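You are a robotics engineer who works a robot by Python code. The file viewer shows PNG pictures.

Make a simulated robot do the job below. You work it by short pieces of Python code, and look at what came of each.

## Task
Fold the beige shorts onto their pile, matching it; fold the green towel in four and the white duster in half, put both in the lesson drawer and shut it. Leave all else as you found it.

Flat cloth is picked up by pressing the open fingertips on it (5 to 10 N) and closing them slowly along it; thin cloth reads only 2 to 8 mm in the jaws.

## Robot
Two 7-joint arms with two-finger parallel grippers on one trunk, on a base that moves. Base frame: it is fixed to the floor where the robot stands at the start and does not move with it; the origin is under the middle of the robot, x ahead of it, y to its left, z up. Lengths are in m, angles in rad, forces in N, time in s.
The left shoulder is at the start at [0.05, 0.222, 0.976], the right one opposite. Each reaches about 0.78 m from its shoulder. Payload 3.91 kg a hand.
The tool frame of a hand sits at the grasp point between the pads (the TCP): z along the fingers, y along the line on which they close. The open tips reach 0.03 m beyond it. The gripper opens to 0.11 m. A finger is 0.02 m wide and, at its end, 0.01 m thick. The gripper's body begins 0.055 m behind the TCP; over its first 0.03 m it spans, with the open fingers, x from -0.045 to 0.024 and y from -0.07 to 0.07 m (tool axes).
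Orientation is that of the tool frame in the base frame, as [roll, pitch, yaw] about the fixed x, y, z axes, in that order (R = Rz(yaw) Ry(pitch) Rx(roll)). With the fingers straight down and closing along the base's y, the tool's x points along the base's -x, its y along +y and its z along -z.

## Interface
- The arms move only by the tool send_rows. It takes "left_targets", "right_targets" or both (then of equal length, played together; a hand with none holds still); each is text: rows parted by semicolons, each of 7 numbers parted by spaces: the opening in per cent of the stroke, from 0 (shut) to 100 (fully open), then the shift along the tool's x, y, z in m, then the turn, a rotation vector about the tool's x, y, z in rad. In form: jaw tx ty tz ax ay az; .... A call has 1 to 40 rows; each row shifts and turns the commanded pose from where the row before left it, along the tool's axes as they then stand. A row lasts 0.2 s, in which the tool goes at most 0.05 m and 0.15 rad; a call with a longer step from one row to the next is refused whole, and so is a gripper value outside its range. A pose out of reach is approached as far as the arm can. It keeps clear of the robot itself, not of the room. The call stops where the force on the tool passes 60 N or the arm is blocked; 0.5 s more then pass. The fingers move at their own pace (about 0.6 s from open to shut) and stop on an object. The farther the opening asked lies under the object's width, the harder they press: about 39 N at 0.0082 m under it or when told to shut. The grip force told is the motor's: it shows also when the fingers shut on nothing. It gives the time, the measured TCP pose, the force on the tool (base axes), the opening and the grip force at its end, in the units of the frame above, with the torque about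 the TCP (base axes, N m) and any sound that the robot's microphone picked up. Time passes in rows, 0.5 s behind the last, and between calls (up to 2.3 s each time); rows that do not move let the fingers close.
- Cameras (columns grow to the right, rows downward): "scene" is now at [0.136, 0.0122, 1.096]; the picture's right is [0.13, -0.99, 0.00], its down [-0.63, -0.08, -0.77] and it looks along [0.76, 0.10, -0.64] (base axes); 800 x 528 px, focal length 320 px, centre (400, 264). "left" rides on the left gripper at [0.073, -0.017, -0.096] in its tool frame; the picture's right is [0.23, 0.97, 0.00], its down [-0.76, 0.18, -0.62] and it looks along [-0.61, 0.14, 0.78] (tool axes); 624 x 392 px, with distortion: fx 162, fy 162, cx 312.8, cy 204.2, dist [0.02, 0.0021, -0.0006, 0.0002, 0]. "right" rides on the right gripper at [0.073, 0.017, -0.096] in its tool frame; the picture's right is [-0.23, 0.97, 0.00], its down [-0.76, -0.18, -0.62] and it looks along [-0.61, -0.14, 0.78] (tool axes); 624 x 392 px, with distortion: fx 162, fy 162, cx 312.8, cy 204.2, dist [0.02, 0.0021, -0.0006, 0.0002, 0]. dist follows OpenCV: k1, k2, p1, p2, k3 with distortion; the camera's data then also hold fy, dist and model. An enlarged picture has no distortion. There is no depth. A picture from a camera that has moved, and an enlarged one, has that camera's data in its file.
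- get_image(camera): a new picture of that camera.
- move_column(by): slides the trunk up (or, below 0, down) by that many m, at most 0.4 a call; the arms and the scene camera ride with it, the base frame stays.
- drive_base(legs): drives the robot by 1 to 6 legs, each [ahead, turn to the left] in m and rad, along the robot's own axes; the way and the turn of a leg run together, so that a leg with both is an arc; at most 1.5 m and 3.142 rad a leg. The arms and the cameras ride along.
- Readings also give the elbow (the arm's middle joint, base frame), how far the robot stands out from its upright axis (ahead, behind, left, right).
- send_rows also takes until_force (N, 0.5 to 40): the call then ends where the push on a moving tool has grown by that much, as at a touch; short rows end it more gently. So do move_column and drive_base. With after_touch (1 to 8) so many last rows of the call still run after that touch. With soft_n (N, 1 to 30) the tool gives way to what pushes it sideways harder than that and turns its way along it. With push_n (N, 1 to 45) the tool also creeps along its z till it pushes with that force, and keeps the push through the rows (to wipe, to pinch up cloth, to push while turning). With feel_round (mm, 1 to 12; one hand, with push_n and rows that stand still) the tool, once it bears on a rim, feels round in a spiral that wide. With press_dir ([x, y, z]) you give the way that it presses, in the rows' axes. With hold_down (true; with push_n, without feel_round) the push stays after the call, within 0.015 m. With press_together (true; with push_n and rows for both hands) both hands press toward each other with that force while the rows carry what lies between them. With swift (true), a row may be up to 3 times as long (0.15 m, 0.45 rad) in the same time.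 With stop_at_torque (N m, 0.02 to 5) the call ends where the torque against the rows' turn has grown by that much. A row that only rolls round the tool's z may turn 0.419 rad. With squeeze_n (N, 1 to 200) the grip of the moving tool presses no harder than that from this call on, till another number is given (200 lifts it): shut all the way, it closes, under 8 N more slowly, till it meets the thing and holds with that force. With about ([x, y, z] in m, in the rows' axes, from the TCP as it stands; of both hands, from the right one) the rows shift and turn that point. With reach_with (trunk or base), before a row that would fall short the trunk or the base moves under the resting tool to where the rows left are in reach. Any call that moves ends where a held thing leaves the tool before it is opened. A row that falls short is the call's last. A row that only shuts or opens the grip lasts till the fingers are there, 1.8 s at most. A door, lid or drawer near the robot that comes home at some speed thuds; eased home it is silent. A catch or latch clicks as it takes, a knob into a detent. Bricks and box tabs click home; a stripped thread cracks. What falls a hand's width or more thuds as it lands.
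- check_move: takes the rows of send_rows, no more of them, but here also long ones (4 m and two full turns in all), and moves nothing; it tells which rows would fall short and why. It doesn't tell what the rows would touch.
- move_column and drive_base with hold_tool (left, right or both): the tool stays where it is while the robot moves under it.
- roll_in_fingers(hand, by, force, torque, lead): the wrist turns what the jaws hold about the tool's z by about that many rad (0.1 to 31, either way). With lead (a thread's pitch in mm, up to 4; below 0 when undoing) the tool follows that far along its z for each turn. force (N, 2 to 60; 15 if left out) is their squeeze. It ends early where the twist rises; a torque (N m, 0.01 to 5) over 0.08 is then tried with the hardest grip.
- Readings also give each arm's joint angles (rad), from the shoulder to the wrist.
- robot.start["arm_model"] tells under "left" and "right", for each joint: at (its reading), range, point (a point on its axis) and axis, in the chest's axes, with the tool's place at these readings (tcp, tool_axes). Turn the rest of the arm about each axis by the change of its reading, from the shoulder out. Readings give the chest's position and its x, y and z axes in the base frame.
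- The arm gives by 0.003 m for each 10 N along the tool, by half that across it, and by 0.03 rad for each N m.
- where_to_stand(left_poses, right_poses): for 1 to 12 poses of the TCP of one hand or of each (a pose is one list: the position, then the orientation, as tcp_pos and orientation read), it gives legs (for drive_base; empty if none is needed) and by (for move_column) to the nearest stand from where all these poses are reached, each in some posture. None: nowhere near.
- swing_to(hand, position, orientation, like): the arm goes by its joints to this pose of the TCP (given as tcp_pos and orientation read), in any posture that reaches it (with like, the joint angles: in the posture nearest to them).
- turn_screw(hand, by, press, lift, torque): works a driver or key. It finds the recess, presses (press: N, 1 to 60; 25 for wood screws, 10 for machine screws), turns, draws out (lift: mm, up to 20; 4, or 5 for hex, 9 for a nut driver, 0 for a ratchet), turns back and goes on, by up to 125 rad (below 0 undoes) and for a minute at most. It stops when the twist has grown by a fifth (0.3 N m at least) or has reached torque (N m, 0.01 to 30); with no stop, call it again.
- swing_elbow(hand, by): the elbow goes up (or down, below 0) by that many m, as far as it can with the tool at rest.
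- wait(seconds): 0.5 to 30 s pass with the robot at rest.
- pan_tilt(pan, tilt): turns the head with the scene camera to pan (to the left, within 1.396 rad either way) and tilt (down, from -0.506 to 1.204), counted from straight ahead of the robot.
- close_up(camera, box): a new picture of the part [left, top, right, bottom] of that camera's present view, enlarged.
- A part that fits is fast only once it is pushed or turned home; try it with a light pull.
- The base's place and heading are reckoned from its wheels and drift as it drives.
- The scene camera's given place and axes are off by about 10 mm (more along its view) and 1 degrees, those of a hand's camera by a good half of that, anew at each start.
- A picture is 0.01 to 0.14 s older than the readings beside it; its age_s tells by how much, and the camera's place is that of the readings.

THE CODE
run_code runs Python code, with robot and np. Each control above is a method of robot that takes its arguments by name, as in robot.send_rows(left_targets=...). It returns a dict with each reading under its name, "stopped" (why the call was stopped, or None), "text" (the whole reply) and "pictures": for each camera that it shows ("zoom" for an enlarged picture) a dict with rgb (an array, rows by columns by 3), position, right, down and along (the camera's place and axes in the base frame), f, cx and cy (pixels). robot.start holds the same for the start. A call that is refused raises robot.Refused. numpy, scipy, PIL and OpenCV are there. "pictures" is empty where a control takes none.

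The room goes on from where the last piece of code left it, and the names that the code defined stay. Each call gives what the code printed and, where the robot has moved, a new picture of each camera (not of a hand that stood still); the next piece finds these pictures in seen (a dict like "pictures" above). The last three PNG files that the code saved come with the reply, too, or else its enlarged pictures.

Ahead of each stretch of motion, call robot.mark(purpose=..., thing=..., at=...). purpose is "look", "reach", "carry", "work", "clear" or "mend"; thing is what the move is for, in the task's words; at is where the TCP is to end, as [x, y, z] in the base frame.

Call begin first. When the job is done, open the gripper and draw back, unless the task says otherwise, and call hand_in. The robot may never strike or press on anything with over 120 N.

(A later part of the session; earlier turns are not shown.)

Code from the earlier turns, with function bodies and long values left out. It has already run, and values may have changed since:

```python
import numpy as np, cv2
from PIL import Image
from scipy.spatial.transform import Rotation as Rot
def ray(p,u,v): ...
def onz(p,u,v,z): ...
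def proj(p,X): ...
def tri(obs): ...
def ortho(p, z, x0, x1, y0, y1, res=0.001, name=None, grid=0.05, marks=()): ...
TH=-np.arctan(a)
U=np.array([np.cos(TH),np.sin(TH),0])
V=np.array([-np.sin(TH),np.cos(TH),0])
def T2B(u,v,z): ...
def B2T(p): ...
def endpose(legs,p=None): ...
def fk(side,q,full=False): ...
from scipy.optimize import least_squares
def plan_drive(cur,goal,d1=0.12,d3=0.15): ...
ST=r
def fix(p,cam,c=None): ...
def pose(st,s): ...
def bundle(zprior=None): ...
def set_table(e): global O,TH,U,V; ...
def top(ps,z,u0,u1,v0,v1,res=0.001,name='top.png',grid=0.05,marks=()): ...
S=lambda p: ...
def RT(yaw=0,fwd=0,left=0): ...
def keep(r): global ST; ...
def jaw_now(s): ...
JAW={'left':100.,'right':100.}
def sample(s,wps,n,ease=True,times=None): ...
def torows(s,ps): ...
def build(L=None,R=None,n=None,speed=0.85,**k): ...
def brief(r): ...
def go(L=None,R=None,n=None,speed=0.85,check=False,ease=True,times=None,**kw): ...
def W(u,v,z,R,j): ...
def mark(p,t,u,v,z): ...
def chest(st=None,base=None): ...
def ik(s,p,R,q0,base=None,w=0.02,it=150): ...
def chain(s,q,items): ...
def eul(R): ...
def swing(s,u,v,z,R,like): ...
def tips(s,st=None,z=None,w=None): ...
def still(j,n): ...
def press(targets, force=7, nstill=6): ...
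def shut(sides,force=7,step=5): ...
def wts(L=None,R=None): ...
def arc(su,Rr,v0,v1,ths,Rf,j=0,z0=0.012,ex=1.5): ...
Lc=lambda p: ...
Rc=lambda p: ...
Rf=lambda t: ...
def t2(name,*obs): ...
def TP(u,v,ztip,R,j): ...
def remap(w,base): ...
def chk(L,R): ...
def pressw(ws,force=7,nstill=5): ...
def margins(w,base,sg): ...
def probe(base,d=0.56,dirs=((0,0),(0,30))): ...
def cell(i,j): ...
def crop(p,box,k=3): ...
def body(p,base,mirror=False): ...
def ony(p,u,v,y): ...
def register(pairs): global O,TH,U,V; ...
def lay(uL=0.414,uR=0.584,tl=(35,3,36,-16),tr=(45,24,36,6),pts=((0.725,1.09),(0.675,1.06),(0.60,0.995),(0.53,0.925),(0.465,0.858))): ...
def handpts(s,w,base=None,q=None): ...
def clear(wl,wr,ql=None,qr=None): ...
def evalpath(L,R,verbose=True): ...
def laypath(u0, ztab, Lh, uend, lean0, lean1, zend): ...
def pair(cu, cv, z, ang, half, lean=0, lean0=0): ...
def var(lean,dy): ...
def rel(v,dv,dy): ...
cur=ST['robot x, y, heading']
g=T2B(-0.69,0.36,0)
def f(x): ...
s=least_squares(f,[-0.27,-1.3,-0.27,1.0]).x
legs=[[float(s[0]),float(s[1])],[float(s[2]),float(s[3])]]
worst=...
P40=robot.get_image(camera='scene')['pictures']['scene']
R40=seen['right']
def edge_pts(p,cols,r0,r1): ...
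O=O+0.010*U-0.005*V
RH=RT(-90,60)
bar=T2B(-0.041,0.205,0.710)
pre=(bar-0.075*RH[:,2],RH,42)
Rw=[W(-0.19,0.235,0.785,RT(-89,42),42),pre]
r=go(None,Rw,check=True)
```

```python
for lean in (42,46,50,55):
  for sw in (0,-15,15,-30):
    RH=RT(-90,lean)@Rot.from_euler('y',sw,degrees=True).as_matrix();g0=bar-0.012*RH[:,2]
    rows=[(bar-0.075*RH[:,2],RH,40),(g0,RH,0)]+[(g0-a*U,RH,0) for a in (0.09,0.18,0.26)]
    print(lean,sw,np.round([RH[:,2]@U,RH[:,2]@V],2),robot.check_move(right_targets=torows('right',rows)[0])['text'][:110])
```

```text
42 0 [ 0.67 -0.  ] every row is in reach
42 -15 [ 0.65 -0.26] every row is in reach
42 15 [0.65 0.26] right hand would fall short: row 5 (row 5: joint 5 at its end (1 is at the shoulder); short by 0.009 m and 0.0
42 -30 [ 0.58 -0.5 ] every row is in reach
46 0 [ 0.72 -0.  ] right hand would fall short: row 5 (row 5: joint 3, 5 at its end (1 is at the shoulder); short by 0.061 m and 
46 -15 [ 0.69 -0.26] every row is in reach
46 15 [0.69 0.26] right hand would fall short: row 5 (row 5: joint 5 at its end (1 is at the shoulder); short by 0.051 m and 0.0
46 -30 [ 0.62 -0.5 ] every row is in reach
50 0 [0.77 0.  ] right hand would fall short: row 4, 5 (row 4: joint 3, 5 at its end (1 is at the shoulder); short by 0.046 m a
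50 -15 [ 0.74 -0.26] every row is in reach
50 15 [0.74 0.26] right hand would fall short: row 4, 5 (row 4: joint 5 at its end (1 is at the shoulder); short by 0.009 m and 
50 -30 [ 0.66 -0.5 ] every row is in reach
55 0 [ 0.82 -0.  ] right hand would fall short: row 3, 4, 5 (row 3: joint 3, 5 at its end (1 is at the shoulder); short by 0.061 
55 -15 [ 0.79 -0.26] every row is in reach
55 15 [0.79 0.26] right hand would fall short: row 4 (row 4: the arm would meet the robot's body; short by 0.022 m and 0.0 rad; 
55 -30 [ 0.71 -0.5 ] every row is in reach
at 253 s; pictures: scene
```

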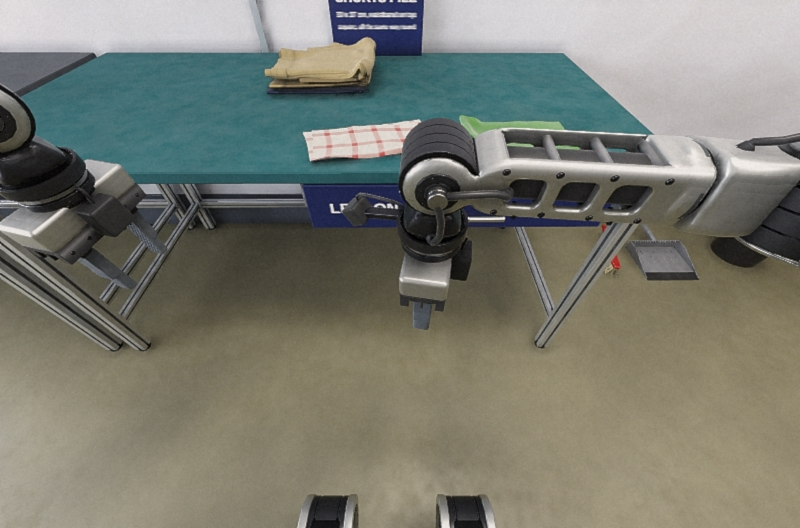

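```python
RH=RT(-90,50)@Rot.from_euler('y',-15,degrees=True).as_matrix()
pre=(bar-0.07*RH[:,2],RH,36)
Rw=[W(-0.17,0.25,0.795,RT(-89,36,-8),38),pre]
r=go(None,Rw,check=True)
if 'every row' in r['text']:
    mark('reach','the lesson drawer, handle',*B2T(pre[0]))
    go(None,Rw)
    R41=robot.get_image(camera='right')['pictures']['right'];P41=robot.get_image(camera='scene')['pictures']['scene']
    im=R41['rgb'].copy()
    for q in proj(Rc(R41),[T2B(-0.041,v,0.71) for v in (0.124,0.16,0.205,0.25,0.30)]): cv2.drawMarker(im,(int(round(q[0])),int(round(q[1]))),(255,0,0),cv2.MARKER_CROSS,7,1)
    Image.fromarray(cv2.resize(im,None,fx=2,fy=2,interpolation=cv2.INTER_CUBIC)).save('z.png')
```

```text
10 rows: every row is in reach
t 255.8 stopped None
left [-0.2681  0.6991  0.8505] z-axis [ 0.086 -0.02  -0.996] F [-0.1, -0.5, 0.3] w 0.0494 gf 0.1 q [1.272, 1.264, -1.258, 1.901, 1.459, -1.545, -1.206]
right [-0.0922  0.223   0.7526] z-axis [ 0.741 -0.259 -0.619] F [-1.0, -0.7, -0.1] w 0.041 gf 0.0 q [1.325, 0.368, -1.826, 1.414, -2.723, 1.236, -0.003]
base [-0.694   0.3622] -0.021 chest z 1.0517 out [0.65, 0.29, 0.56, 0.38]
  > right joints allow a turn about the tool's z of: [3.142, -3.491]
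  > stops so far: 1
at 256 s; pictures: scene, right, z.png
```

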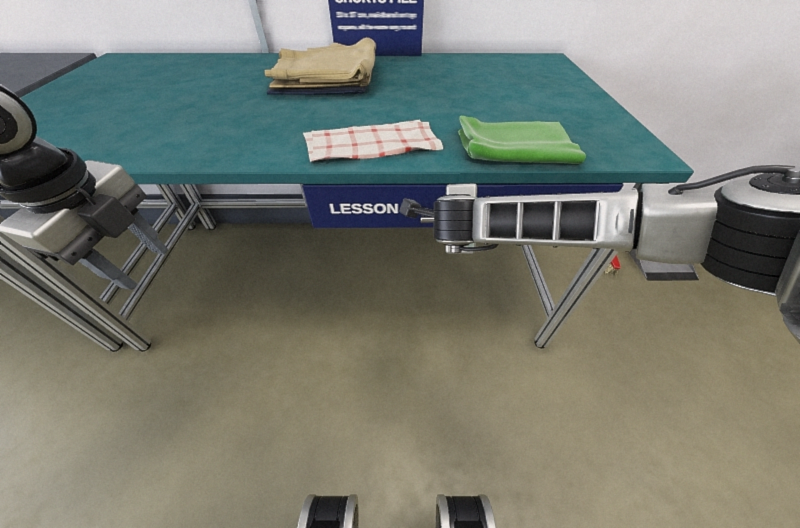

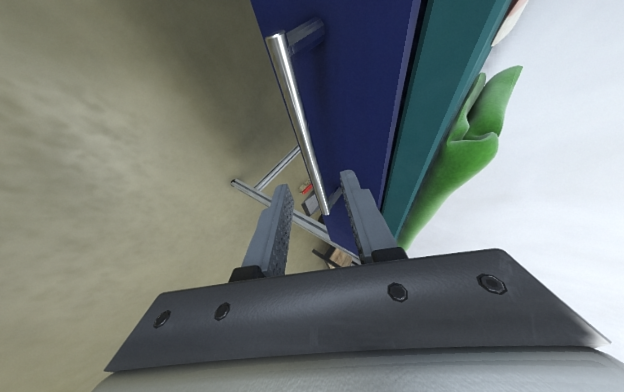

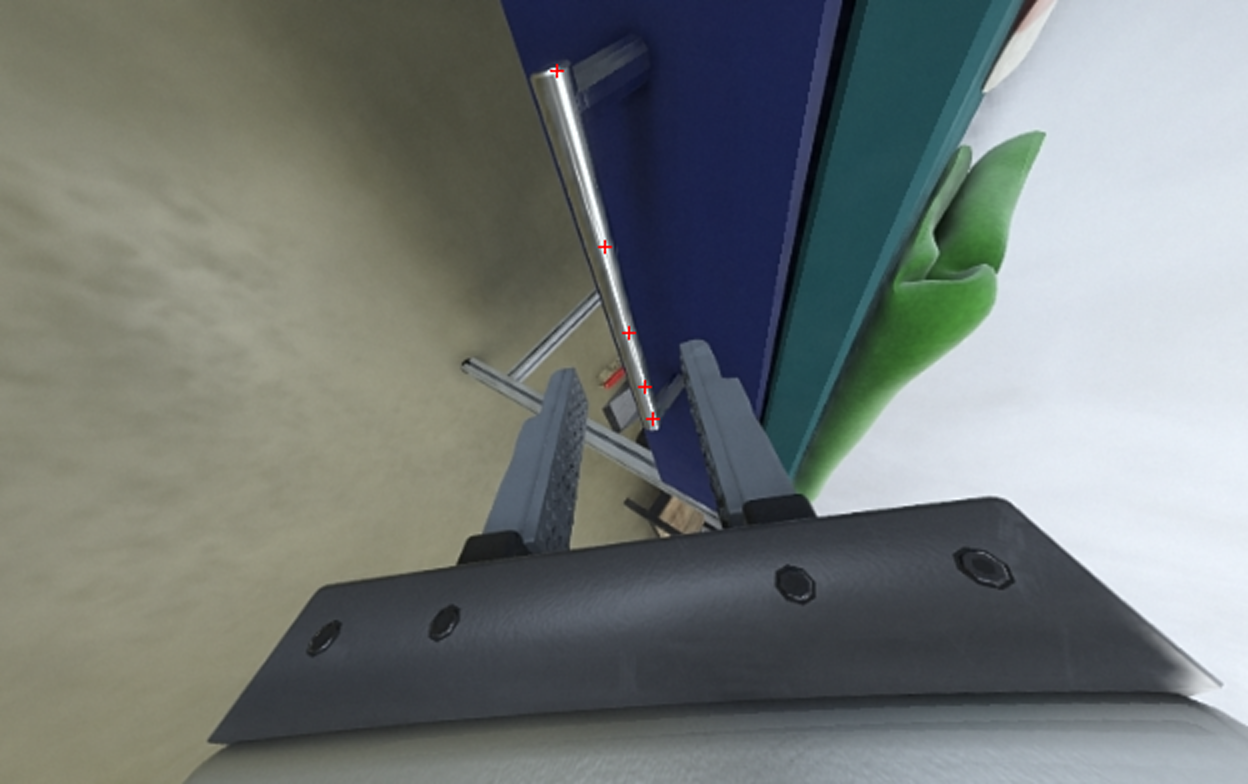

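```python
O_=O.copy()
a=t2('bar L',(Rc(R40),612,27),(Rc(R41),275.5,36));b=t2('bar R',(Rc(R40),532,188),(Rc(R41),327,213))
m=(a+b)/2;print(m)
if abs(m[0]+0.041)<0.008 and abs(m[2]-0.71)<0.008:
    bar=T2B((m[0]-0.041)/2,0.205,(m[2]+0.71)/2);g0=bar-0.010*RH[:,2]
    mark('reach','the lesson drawer, handle',*B2T(g0))
    go(None,[(g0,RH,34)],n=4)
    r=keep(robot.send_rows(right_targets=still(0,1)));JAW['right']=0;brief(r)
```

```text
bar L [-0.0423  0.3002  0.7097] [array([-0.4,  0.3]), array([ 0.1, -0.2])]
bar R [-0.051   0.1348  0.7193] [array([0.5, 0.2]), array([-0.3, -0. ])]
[-0.0467  0.2175  0.7145]
t 256.9 stopped None
left [-0.268   0.6989  0.8506] z-axis [ 0.086 -0.02  -0.996] F [0.0, -0.7, 0.4] w 0.0494 gf 0.0 q [1.272, 1.264, -1.258, 1.901, 1.459, -1.545, -1.206]
right [-0.0518  0.2077  0.7182] z-axis [ 0.74 -0.26 -0.62] F [-1.1, 0.1, -0.1] w 0.038 gf 0.0 q [1.265, 0.284, -1.831, 1.122, -2.726, 1.044, -0.058]
base [-0.694   0.3622] -0.021 chest z 1.0517 out [0.69, 0.29, 0.56, 0.36]
  > right joints allow a turn about the tool's z of: [3.142, -3.316]
  > stops so far: 1
t 257.9 stopped None
left [-0.268   0.6989  0.8506] z-axis [ 0.086 -0.02  -0.996] F [-0.3, -0.8, 0.3] w 0.0494 gf 0.2 q [1.272, 1.264, -1.258, 1.901, 1.459, -1.545, -1.206]
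right [-0.0523  0.2078  0.7177] z-axis [ 0.736 -0.26  -0.625] F [-3.9, -0.3, 0.5] w 0.0115 gf 38.7 q [1.265, 0.284, -1.827, 1.122, -2.719, 1.044, -0.059]
base [-0.694   0.3622] -0.021 chest z 1.0517 out [0.68, 0.29, 0.56, 0.36]
  > right joints allow a turn about the tool's z of: [3.142, -3.316]
  > stops so far: 1
at 258 s; pictures: scene, right
```

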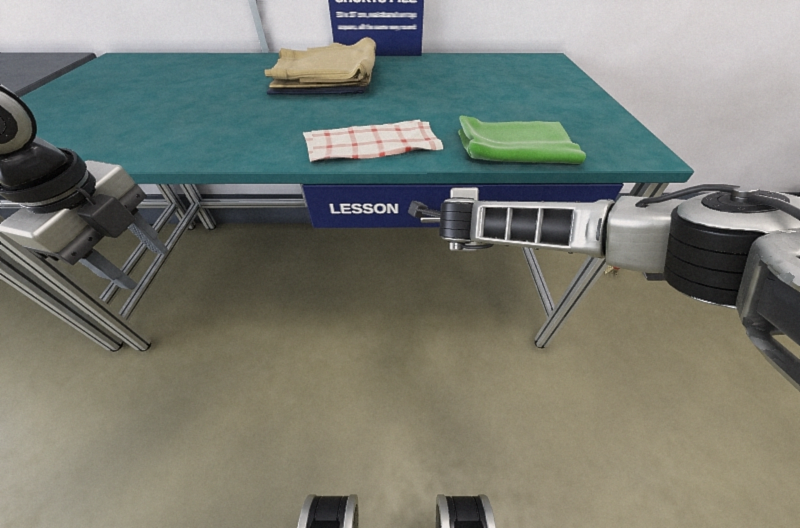

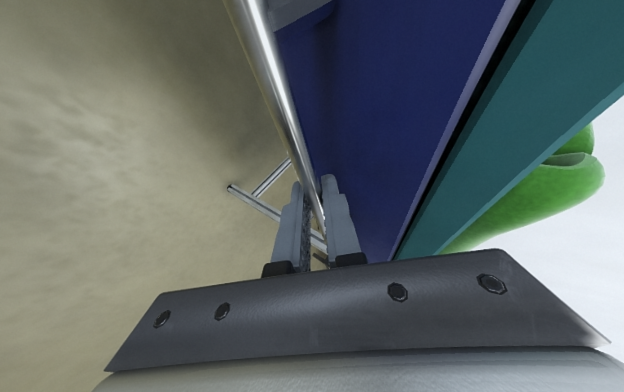

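```python
p0,R0=pose(ST,'right');H0=p0.copy()
mark('work','the lesson drawer, pull open',*B2T(p0-0.25*U))
go(None,[(p0-0.17*U,R0,0)],n=13,soft_n=10)
P42=robot.get_image(camera='scene')['pictures']['scene']
Z=robot.close_up(camera='scene',box=[260,150,720,330])['pictures']['zoom']
```

```text
t 261.0 stopped None
left [-0.2678  0.6991  0.8502] z-axis [ 0.085 -0.02  -0.996] F [0.1, -0.4, -0.4] w 0.0494 gf 0.1 q [1.272, 1.264, -1.258, 1.901, 1.459, -1.545, -1.206]
right [-0.2206  0.2095  0.7178] z-axis [ 0.74  -0.254 -0.622] F [2.4, 5.1, 0.3] w 0.0115 gf 39.2 q [1.288, 0.513, -2.011, 1.883, -2.883, 1.491, 0.305]
base [-0.694   0.3622] -0.021 chest z 1.0517 out [0.51, 0.29, 0.57, 0.42]
  > right joints allow a turn about the tool's z of: [2.618, -3.665]
  > stops so far: 1
at 261 s; pictures: scene, right, 611_zoom.png
```

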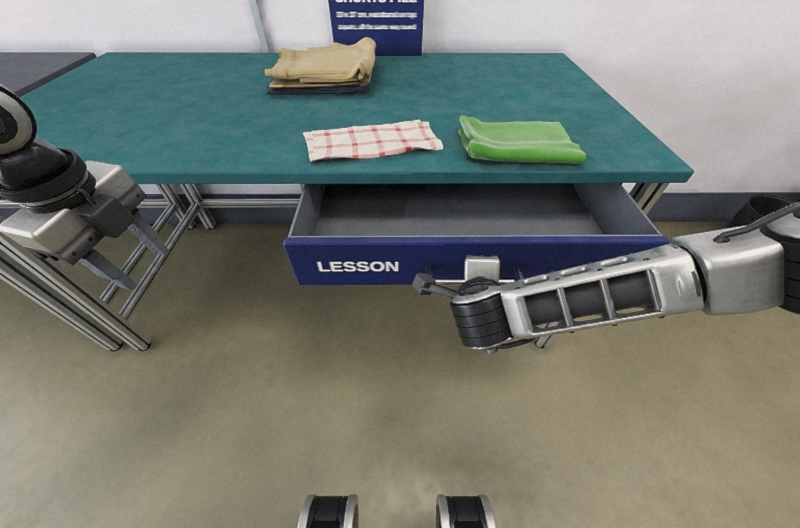

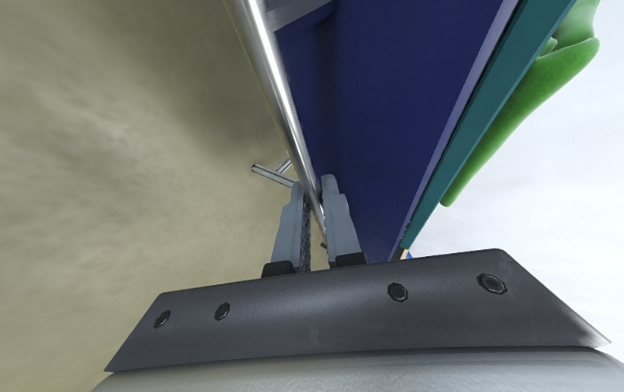

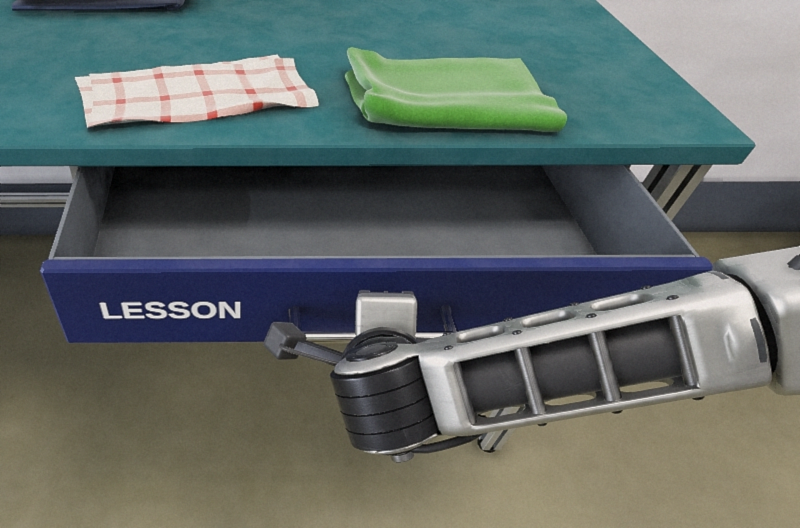

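```python
p0,R0=pose(ST,'right');R1_=R0@Rot.from_euler('y',-8,degrees=True).as_matrix()
barnow=p0+0.01*R0[:,2];p1=barnow-0.112*U+0.002*V-0.01*R1_[:,2]
r=go(None,[(p1,R1_,0)],n=10,check=True)
if 'every row' in r['text']:
    mark('work','the lesson drawer, pull open',*B2T(p1))
    go(None,[(p1,R1_,0)],n=10,soft_n=10,until_force=20)
    print('opened',(H0-pose(ST,'right')[0])@U)
```

```text
10 rows: every row is in reach
t 265.9 stopped None
left [-0.2677  0.6989  0.8503] z-axis [ 0.085 -0.019 -0.996] F [-0.1, -0.6, -0.5] w 0.0494 gf 0.1 q [1.272, 1.264, -1.258, 1.901, 1.459, -1.545, -1.206]
right [-0.3317  0.2119  0.7179] z-axis [ 0.707 -0.371 -0.602] F [3.3, 3.3, 0.6] w 0.0115 gf 39.4 q [1.204, 0.429, -2.11, 2.131, -2.883, 1.92, 0.517]
base [-0.694   0.3622] -0.021 chest z 1.0517 out [0.47, 0.29, 0.56, 0.4]
  > right joints allow a turn about the tool's z of: [2.443, -4.014]
  > stops so far: 1
opened 0.2794950428682811
at 266 s; pictures: scene, right
```

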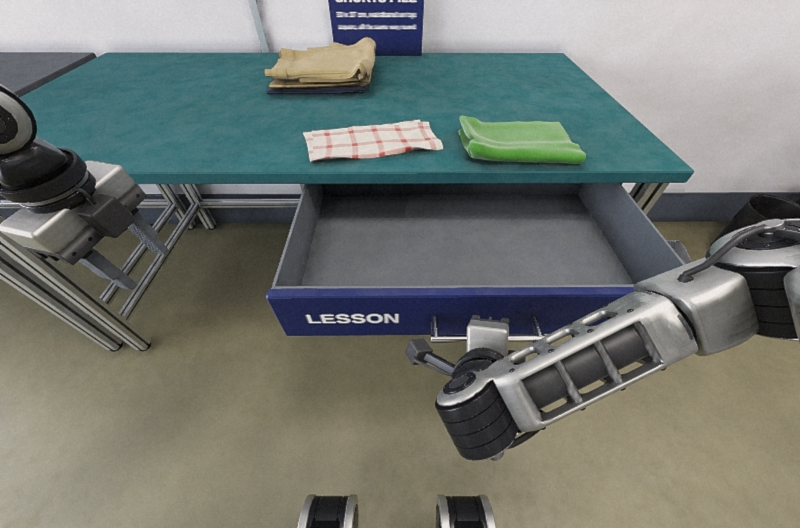

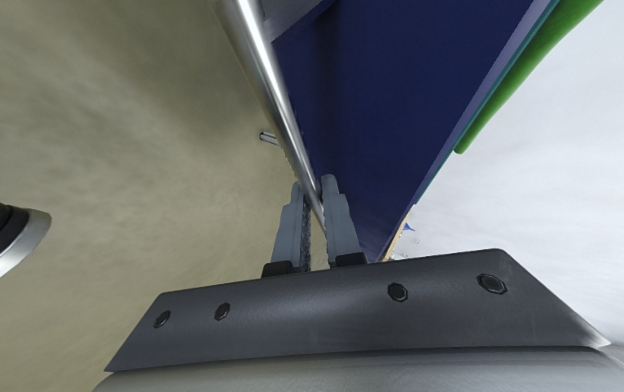

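```python
p0,R0=pose(ST,'right');H1=p0.copy()
Z43=robot.close_up(camera='scene',box=[255,170,715,345])['pictures']['zoom']
pl=pose(ST,'left')
Rw=[(p0,R0,30),(p0-0.036*R0[:,2],RT(-90,44,-18),32),W(-0.35,0.20,0.82,RT(-90,22,-6),50),W(-0.24,0.12,0.925,RT(-90,6,0),62)]
Lw=[(pl[0]+[0,0,0.001],pl[1],45),(pl[0]+[0,0,0.02],pl[1],45),W(-0.26,0.68,0.90,RT(-90,4),45),W(-0.25,0.65,0.925,RT(-90,3),45)]
tm=[2,4.5,8,13]
r=go(Lw,Rw,n=13,times=tm,ease=False,check=True)
if 'every row' in r['text']:
    mark('clear','the lesson drawer, handle',-0.24,0.12,0.925)
    go(Lw,Rw,n=13,times=tm,ease=False)
    P43=robot.get_image(camera='scene')['pictures']['scene'];R43=robot.get_image(camera='right')['pictures']['right'];L43=robot.get_image(camera='left')['pictures']['left']
    for u in (0.0,0.04,0.08,0.11): print(u,wts([(u,0.58,0.84,RT(-90))],[(u,0.14,0.84,RT(-90))]))
    print(wts([(0.07,0.513,0.835,RT(-80))],[(0.112,0.285,0.835,RT(-80))]))
```

```text
13 rows: every row is in reach
t 270.2 stopped None
left [-0.25    0.6499  0.9252] z-axis [ 0.058  0.002 -0.998] F [-0.5, -1.2, -0.8] w 0.0494 gf 0.2 q [1.435, 1.061, -1.189, 1.834, 1.532, -1.805, -0.794]
right [-0.2426  0.1215  0.9267] z-axis [ 0.109 -0.017 -0.994] F [0.2, 0.3, 0.5] w 0.0685 gf 0.0 q [1.881, 0.902, -1.761, 1.827, -1.466, 1.522, -0.674]
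base [-0.694   0.3622] -0.021 chest z 1.0519 out [0.5, 0.29, 0.54, 0.51]
  > left joints allow a turn about the tool's z of: [2.094, -3.665]
  > right joints allow a turn about the tool's z of: [3.665, -2.269]
  > stops so far: 1
0.0 (array([-0.469,  0.358]), np.float64(-1.2), 1.05)
0.04 (array([-0.469,  0.358]), np.float64(-1.2), 1.05)
0.08 (array([-0.236,  0.728]), np.float64(-1.2), 0.95)
0.11 (array([-0.161,  0.726]), np.float64(-1.2), 0.95)
(array([-0.467,  0.432]), np.float64(-1.2), 1.05)
at 270 s; pictures: scene, right, left, 616_zoom.png
```

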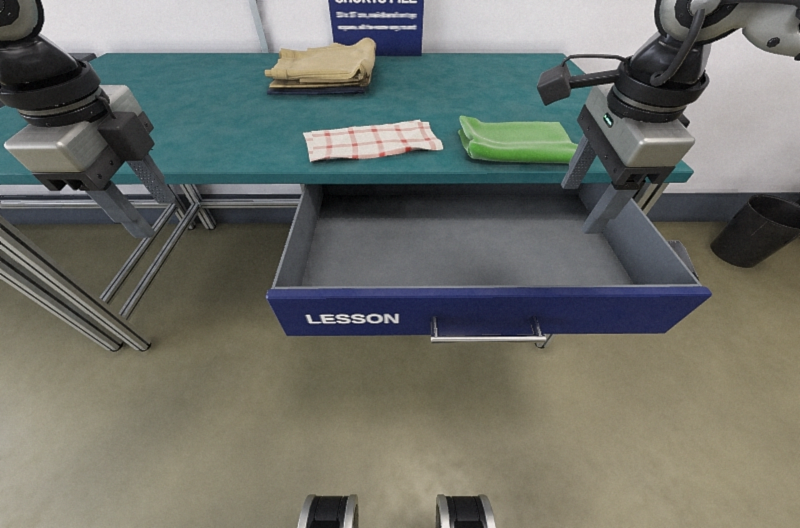

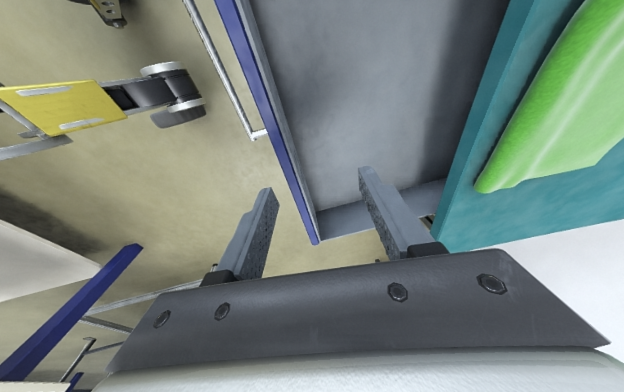

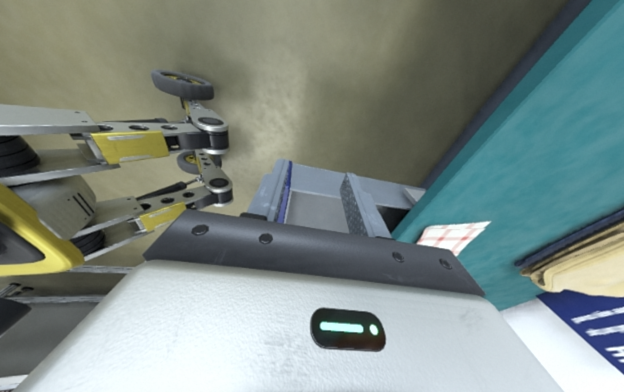

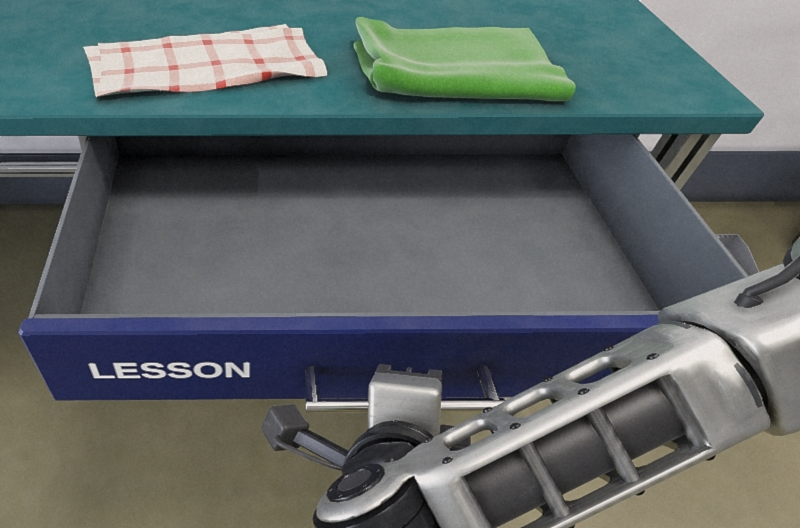

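```python
def onv(p,u,v,vv): d=ray(p,u,v);o=np.array(p['position']);return B2T(o+d*((O+vv*V-o)@V)/(d@V))
t2('inner top corner right',(Rc(R43),320,240),(S(P43),697,284))
for z in (0.755,0.765): print(z,'left wall top',B2T(onz(S(Z43),38,313,z)),B2T(onz(S(Z43),88,140,z)),'right wall top',B2T(onz(S(Z43),740,270,z)),'front inner',B2T(onz(S(Z43),300,314,z)))
for z in (0.655,0.665,0.675): print(z,'floor left',B2T(onz(S(Z43),80,312,z)),B2T(onz(S(Z43),118,158,z)),'floor right',B2T(onz(S(Z43),657,308,z)),B2T(onz(S(Z43),564,155,z)),'R cam',B2T(onz(Rc(R43),320,211,z)),B2T(onz(Rc(R43),440,180,z)))
mark('reach','the green towel',-0.03,0.117,0.927)
r=keep(robot.drive_base(legs=[[0.212,0.0]]));brief(r)
P44=robot.get_image(camera='scene')['pictures']['scene'];R44=robot.get_image(camera='right')['pictures']['right'];L44=robot.get_image(camera='left')['pictures']['left']
top(S(P44),0.805,-0.1,0.3,-0.15,0.65,0.001,'top.png')
```

```text
inner top corner right [-0.2649 -0.105   0.7709] [array([0.1, 0.4]), array([-0.7,  0.3])]
0.755 left wall top [-0.2493  0.5457  0.755 ] [0.0178 0.5492 0.755 ] right wall top [-0.2027 -0.1278  0.755 ] front inner [-0.2527  0.3067  0.755 ]
0.765 left wall top [-0.257  0.541  0.765] [0.0035 0.5444 0.765 ] right wall top [-0.2115 -0.1158  0.765 ] front inner [-0.2603  0.3079  0.765 ]
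0.655 floor left [-0.1714  0.5455  0.655 ] [0.1154 0.5447 0.655 ] floor right [-0.1717 -0.1167  0.655 ] [ 0.1176 -0.12    0.655 ] R cam [-0.2507 -0.1183  0.655 ] [ 0.0916 -0.1191  0.655 ]
0.665 floor left [-0.1791  0.5417  0.665 ] [0.102  0.5409 0.665 ] floor right [-0.1794 -0.1073  0.665 ] [ 0.1041 -0.1106  0.665 ] R cam [-0.2503 -0.1096  0.665 ] [ 0.0825 -0.1104  0.665 ]
0.675 floor left [-0.1868  0.5379  0.675 ] [0.0886 0.5371 0.675 ] floor right [-0.1871 -0.098   0.675 ] [ 0.0907 -0.1012  0.675 ] R cam [-0.2499 -0.1009  0.675 ] [ 0.0733 -0.1017  0.675 ]
t 272.0 stopped None
left [-0.0444  0.6444  0.9253] z-axis [ 0.058  0.003 -0.998] F [1.6, -2.0, -0.7] w 0.0494 gf 0.1 q [1.435, 1.063, -1.187, 1.836, 1.532, -1.805, -0.794]
right [-0.0384  0.1161  0.9266] z-axis [ 0.108 -0.017 -0.994] F [0.6, 0.6, 0.0] w 0.0685 gf 0.1 q [1.881, 0.902, -1.761, 1.827, -1.466, 1.522, -0.672]
base [-0.4854  0.3578] -0.027 chest z 1.0519 out [0.5, 0.29, 0.54, 0.51]
  > stops so far: 1
at 272 s; pictures: scene, right, left, top.png
```

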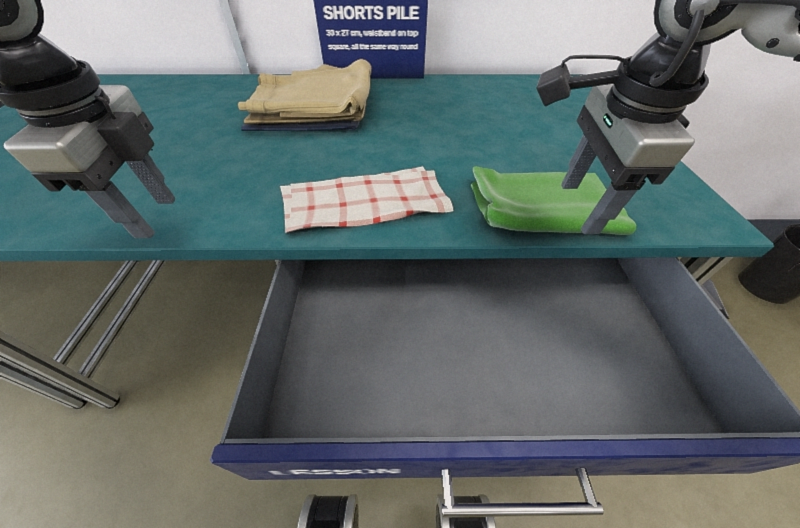

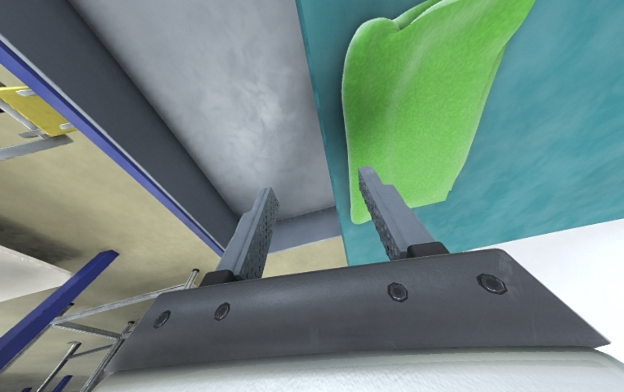

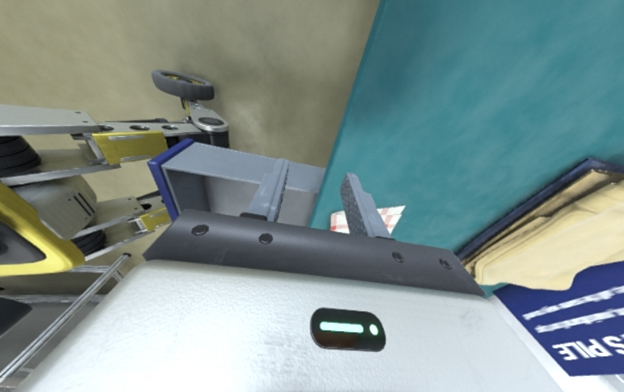

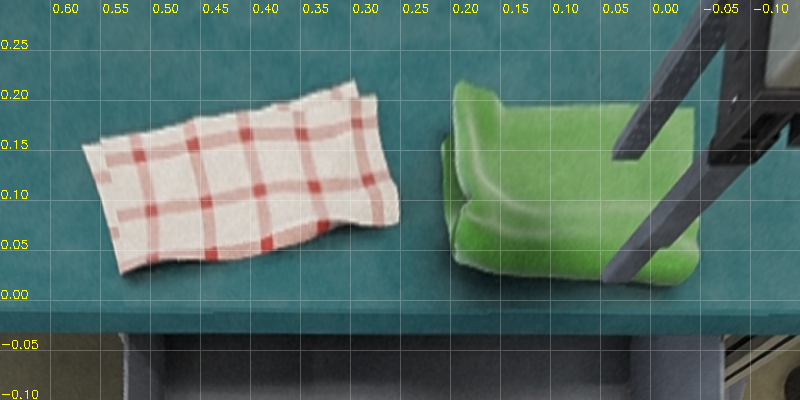

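```python
P45=S(robot.get_image(camera='scene')['pictures']['scene'])
R45=Rc(robot.get_image(camera='right')['pictures']['right'])
L45=Lc(robot.get_image(camera='left')['pictures']['left'])
Image.fromarray(P45['rgb']).resize((1600,1056),Image.LANCZOS).save('a.png')
Image.fromarray(R45['rgb']).resize((1248,784),Image.LANCZOS).save('b.png')
top(P45,0.812,-0.1,0.35,-0.15,0.7,res=0.0007,name='c.png')
brief(ST)
```

```text
t 272.0 stopped None
left [-0.0444  0.6444  0.9253] z-axis [ 0.058  0.003 -0.998] F [1.6, -2.0, -0.7] w 0.0494 gf 0.1 q [1.435, 1.063, -1.187, 1.836, 1.532, -1.805, -0.794]
right [-0.0384  0.1161  0.9266] z-axis [ 0.108 -0.017 -0.994] F [0.6, 0.6, 0.0] w 0.0685 gf 0.1 q [1.881, 0.902, -1.761, 1.827, -1.466, 1.522, -0.672]
base [-0.4854  0.3578] -0.027 chest z 1.0519 out [0.5, 0.29, 0.54, 0.51]
  > stops so far: 1
at 272 s; pictures: a.png, b.png, c.png
```

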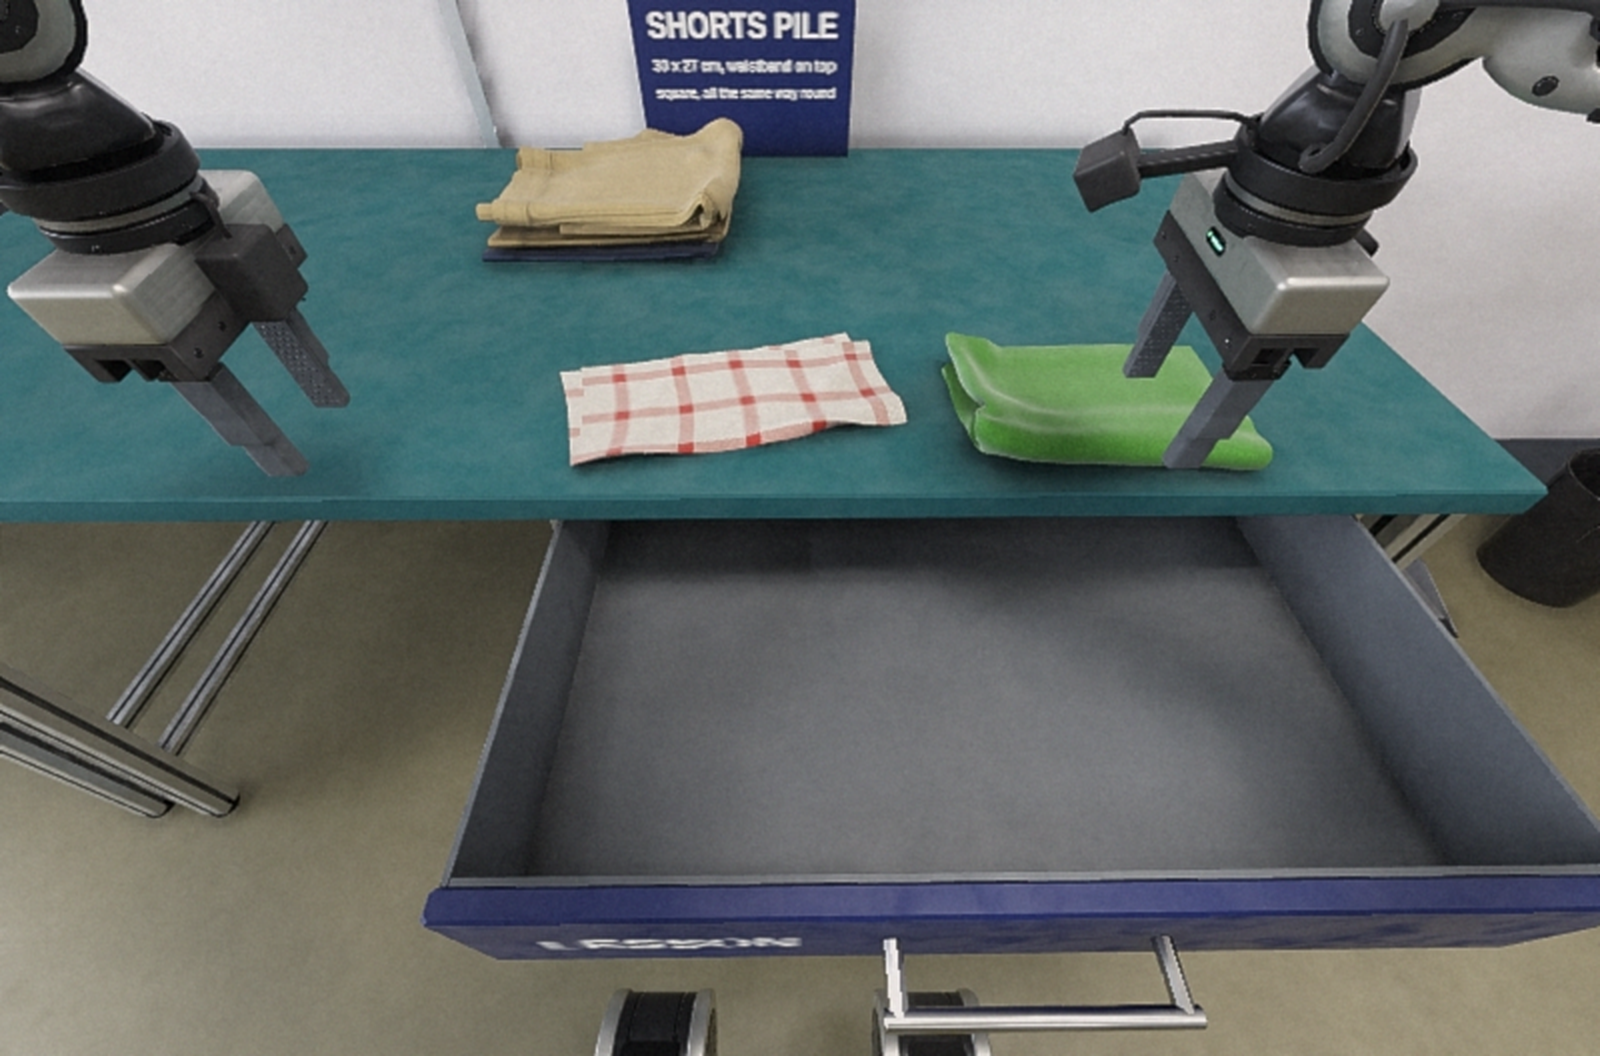

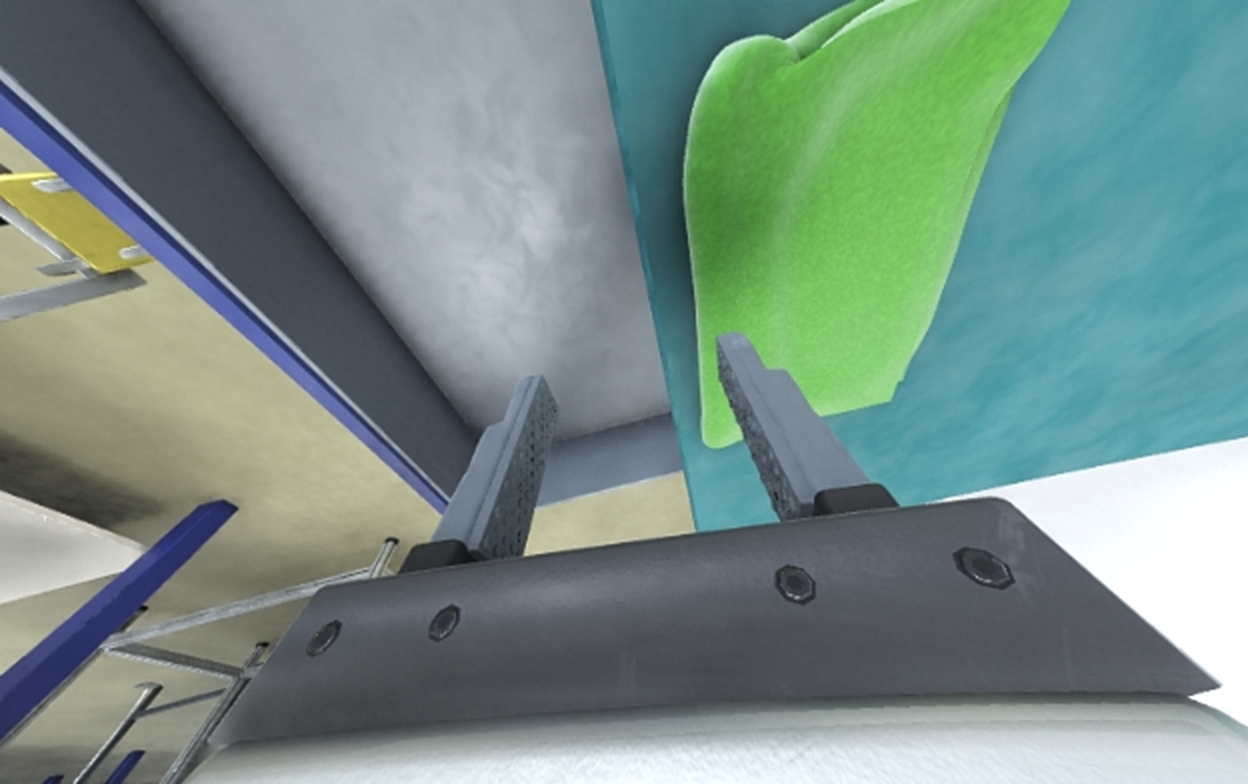

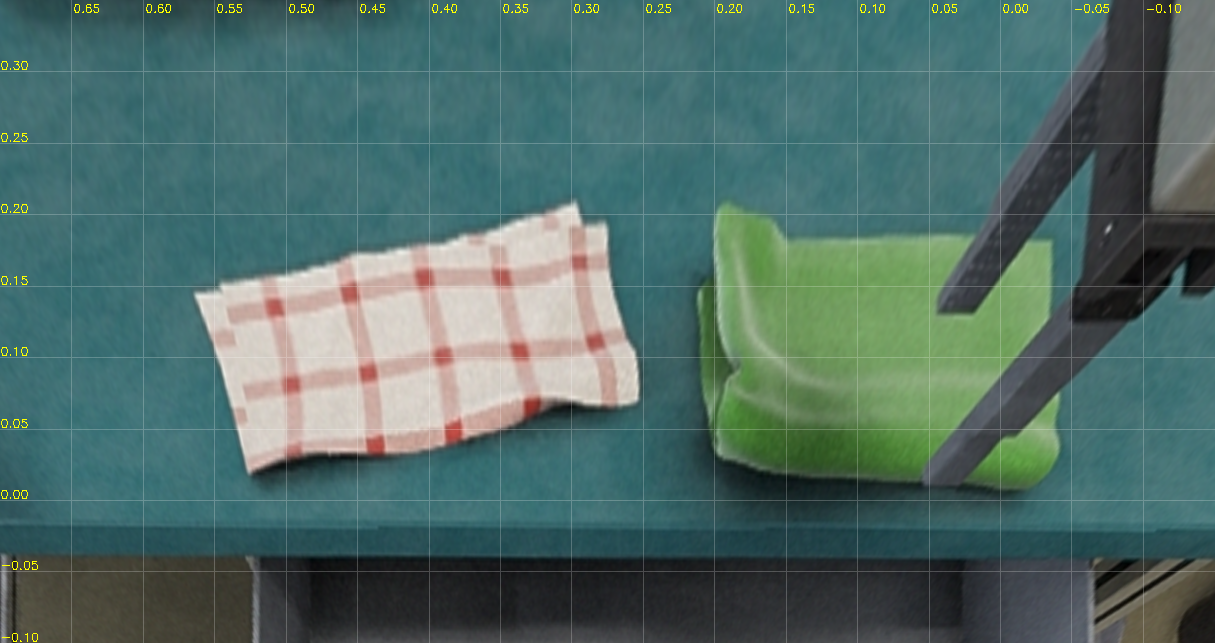

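```python
for px,py in [(686,150),(687,220),(693,280),(698,340),(702,420),(702,440)]:
    print((px,py),np.round(B2T(onz(R45,px/2,py/2,0.815)),3))
print('table edge')
for px,py in [(603,20),(625,140),(650,280),(672,400)]:
    print((px,py),np.round(B2T(onz(R45,px/2,py/2,0.802)),3))
top(R45,0.815,-0.06,0.25,-0.1,0.28,res=0.0005,name='a.png')
print(R45['position'],B2T(R45['position']))
```

```text
(686, 150) [0.019 0.177 0.815]
(687, 220) [0.015 0.148 0.815]
(693, 280) [0.015 0.115 0.815]
(698, 340) [0.014 0.074 0.815]
(702, 420) [0.01  0.    0.815]
(702, 440) [ 0.007 -0.023  0.815]
table edge
(603, 20) [-0.008  0.227  0.802]
(625, 140) [-0.008  0.188  0.802]
(650, 280) [-0.009  0.118  0.802]
(672, 400) [-0.01   0.019  0.802]
[0.5694 0.1842 1.0136] [-0.0314  0.1885  1.0136]
at 272 s; pictures: a.png
```

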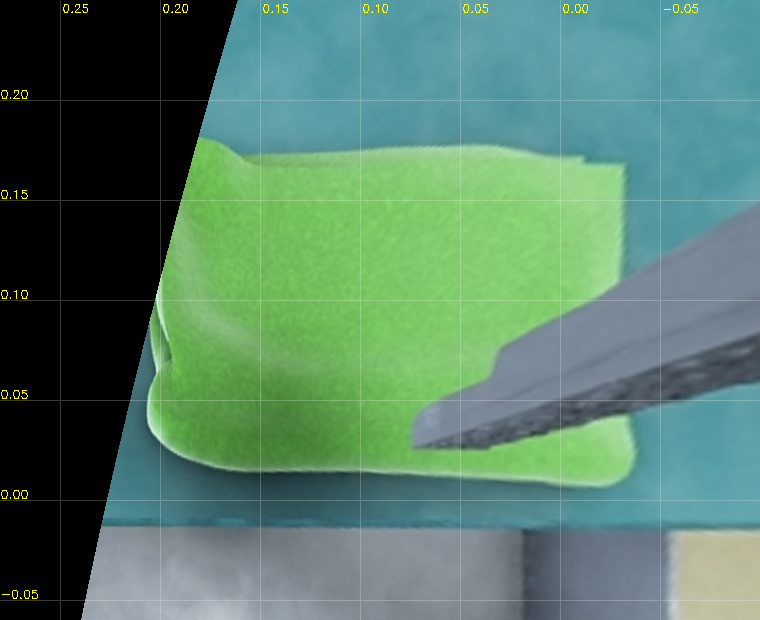

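```python
Rv=RT(-90)
path=[TP(0.03,0.095,0.875,RT(-90,2),60),TP(0.063,0.09,0.84,Rv,60),TP(0.063,0.09,0.808,Rv,60),TP(0.03,0.085,0.90,Rv,0),TP(-0.10,0.06,0.90,Rv,0),TP(-0.09,0.055,0.78,Rv,0),TP(-0.13,0.055,0.71,Rv,0),TP(-0.165,0.055,0.675,Rv,0)]
r=go(None,path,check=True)
for w in path:
    r=go(None,[w],check=True)
```

```text
27 rows: every row is in reach
2 rows: every row is in reach
4 rows: every row is in reach
4 rows: every row is in reach
2 rows: every row is in reach
2 rows: every row is in reach
5 rows: every row is in reach
7 rows: every row is in reach
8 rows: every row is in reach
at 272 s; pictures: scene
```

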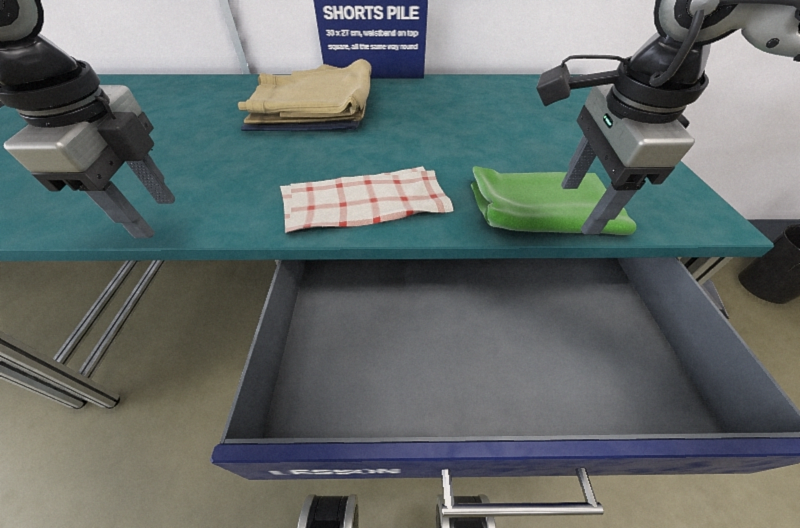

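```python
mark('reach','green towel',0.063,0.09,0.838)
r=go(None,[TP(0.04,0.096,0.875,RT(-90,2),60),TP(0.063,0.09,0.838,Rv,60)],n=5)
r=pressw({'right':TP(0.063,0.09,0.816,Rv,60)},8,6)
R46=Rc(robot.get_image(camera='right')['pictures']['right'])
Image.fromarray(R46['rgb']).resize((1248,784),Image.LANCZOS).save('a.png')
```

```text
t 274.1 stopped None
left [-0.0437  0.6445  0.9252] z-axis [ 0.058  0.002 -0.998] F [0.9, -1.8, 1.5] w 0.0494 gf 0.1 q [1.435, 1.063, -1.187, 1.836, 1.532, -1.805, -0.794]
right [0.0635 0.0898 0.8685] z-axis [ 0.002  0.004 -1.   ] F [1.3, -0.5, -0.2] w 0.0655 gf 0.1 q [1.691, 0.642, -1.765, 1.19, -1.435, 1.491, -1.061]
base [-0.4858  0.3583] -0.023 chest z 1.0519 out [0.61, 0.29, 0.54, 0.45]
  > right joints allow a turn about the tool's z of: [4.014, -1.92]
  > stops so far: 1
t 275.9 stopped None
left [-0.0442  0.6447  0.9254] z-axis [ 0.058  0.002 -0.998] F [0.7, -2.3, 1.5] w 0.0494 gf 0.1 q [1.435, 1.063, -1.189, 1.836, 1.532, -1.805, -0.794]
right [0.0632 0.0906 0.843 ] z-axis [ 0.004 -0.005 -1.   ] F [1.0, -1.7, 7.7] w 0.0654 gf 0.0 q [1.646, 0.637, -1.777, 1.189, -1.459, 1.445, -1.052]
base [-0.4859  0.3583] -0.023 chest z 1.0519 out [0.61, 0.29, 0.54, 0.45]
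  > right joints allow a turn about the tool's z of: [4.014, -1.92]
  > stops so far: 1
at 276 s; pictures: scene, right, a.png
```

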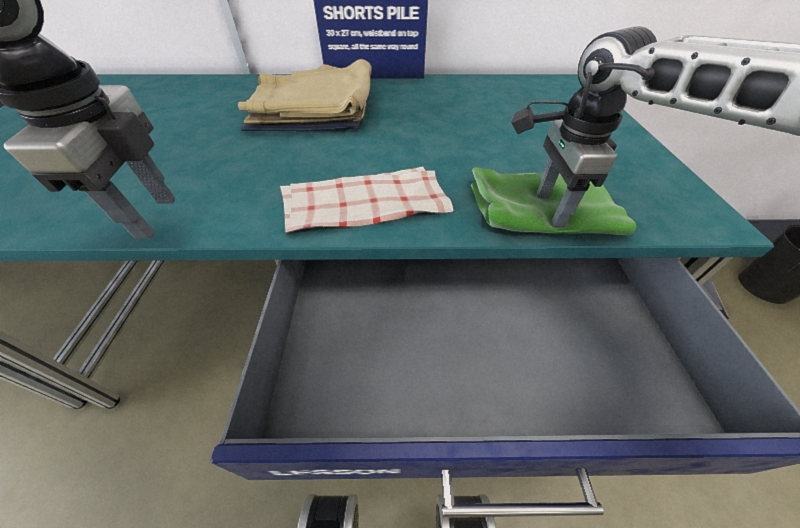

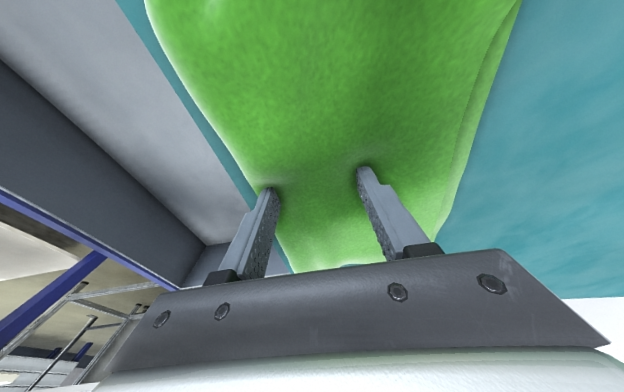

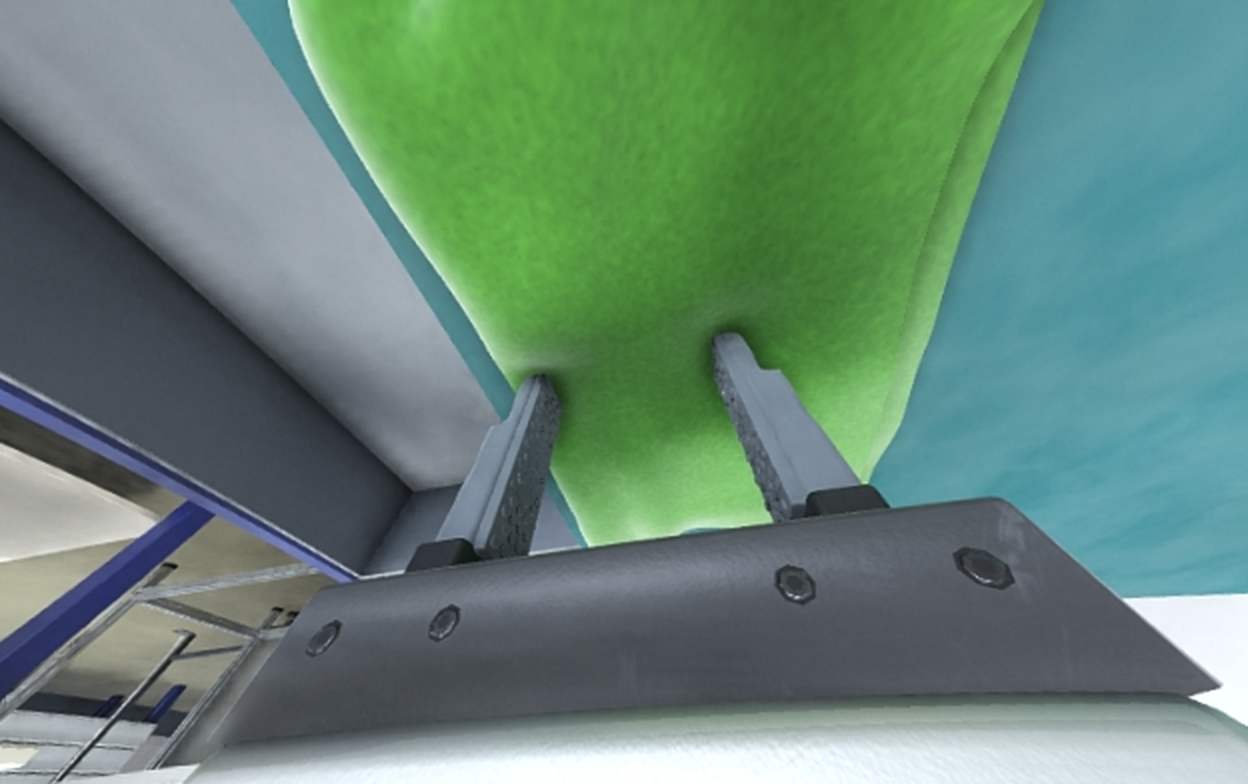

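```python
r=shut(['right'],8,step=6)
R47=Rc(robot.get_image(camera='right')['pictures']['right'])
Image.fromarray(R47['rgb']).resize((1248,784),Image.LANCZOS).save('a.png')
z=robot.close_up(camera='scene',box=[450,120,670,265])['pictures']['zoom'];Image.fromarray(z['rgb']).save('b.png')
```

```text
t 280.0 stopped None
left [-0.0441  0.6448  0.9254] z-axis [ 0.058  0.002 -0.998] F [0.9, -2.1, 1.3] w 0.0494 gf 0.0 q [1.435, 1.063, -1.187, 1.836, 1.532, -1.805, -0.794]
right [0.0633 0.0905 0.8429] z-axis [ 0.006  0.002 -1.   ] F [1.1, -0.5, 8.6] w 0.0151 gf 36.4 q [1.642, 0.641, -1.772, 1.19, -1.457, 1.442, -1.052]
base [-0.4859  0.3583] -0.023 chest z 1.0519 out [0.61, 0.29, 0.54, 0.45]
  > right joints allow a turn about the tool's z of: [4.014, -1.92]
  > stops so far: 1
at 280 s; pictures: scene, right, a.png, b.png
```

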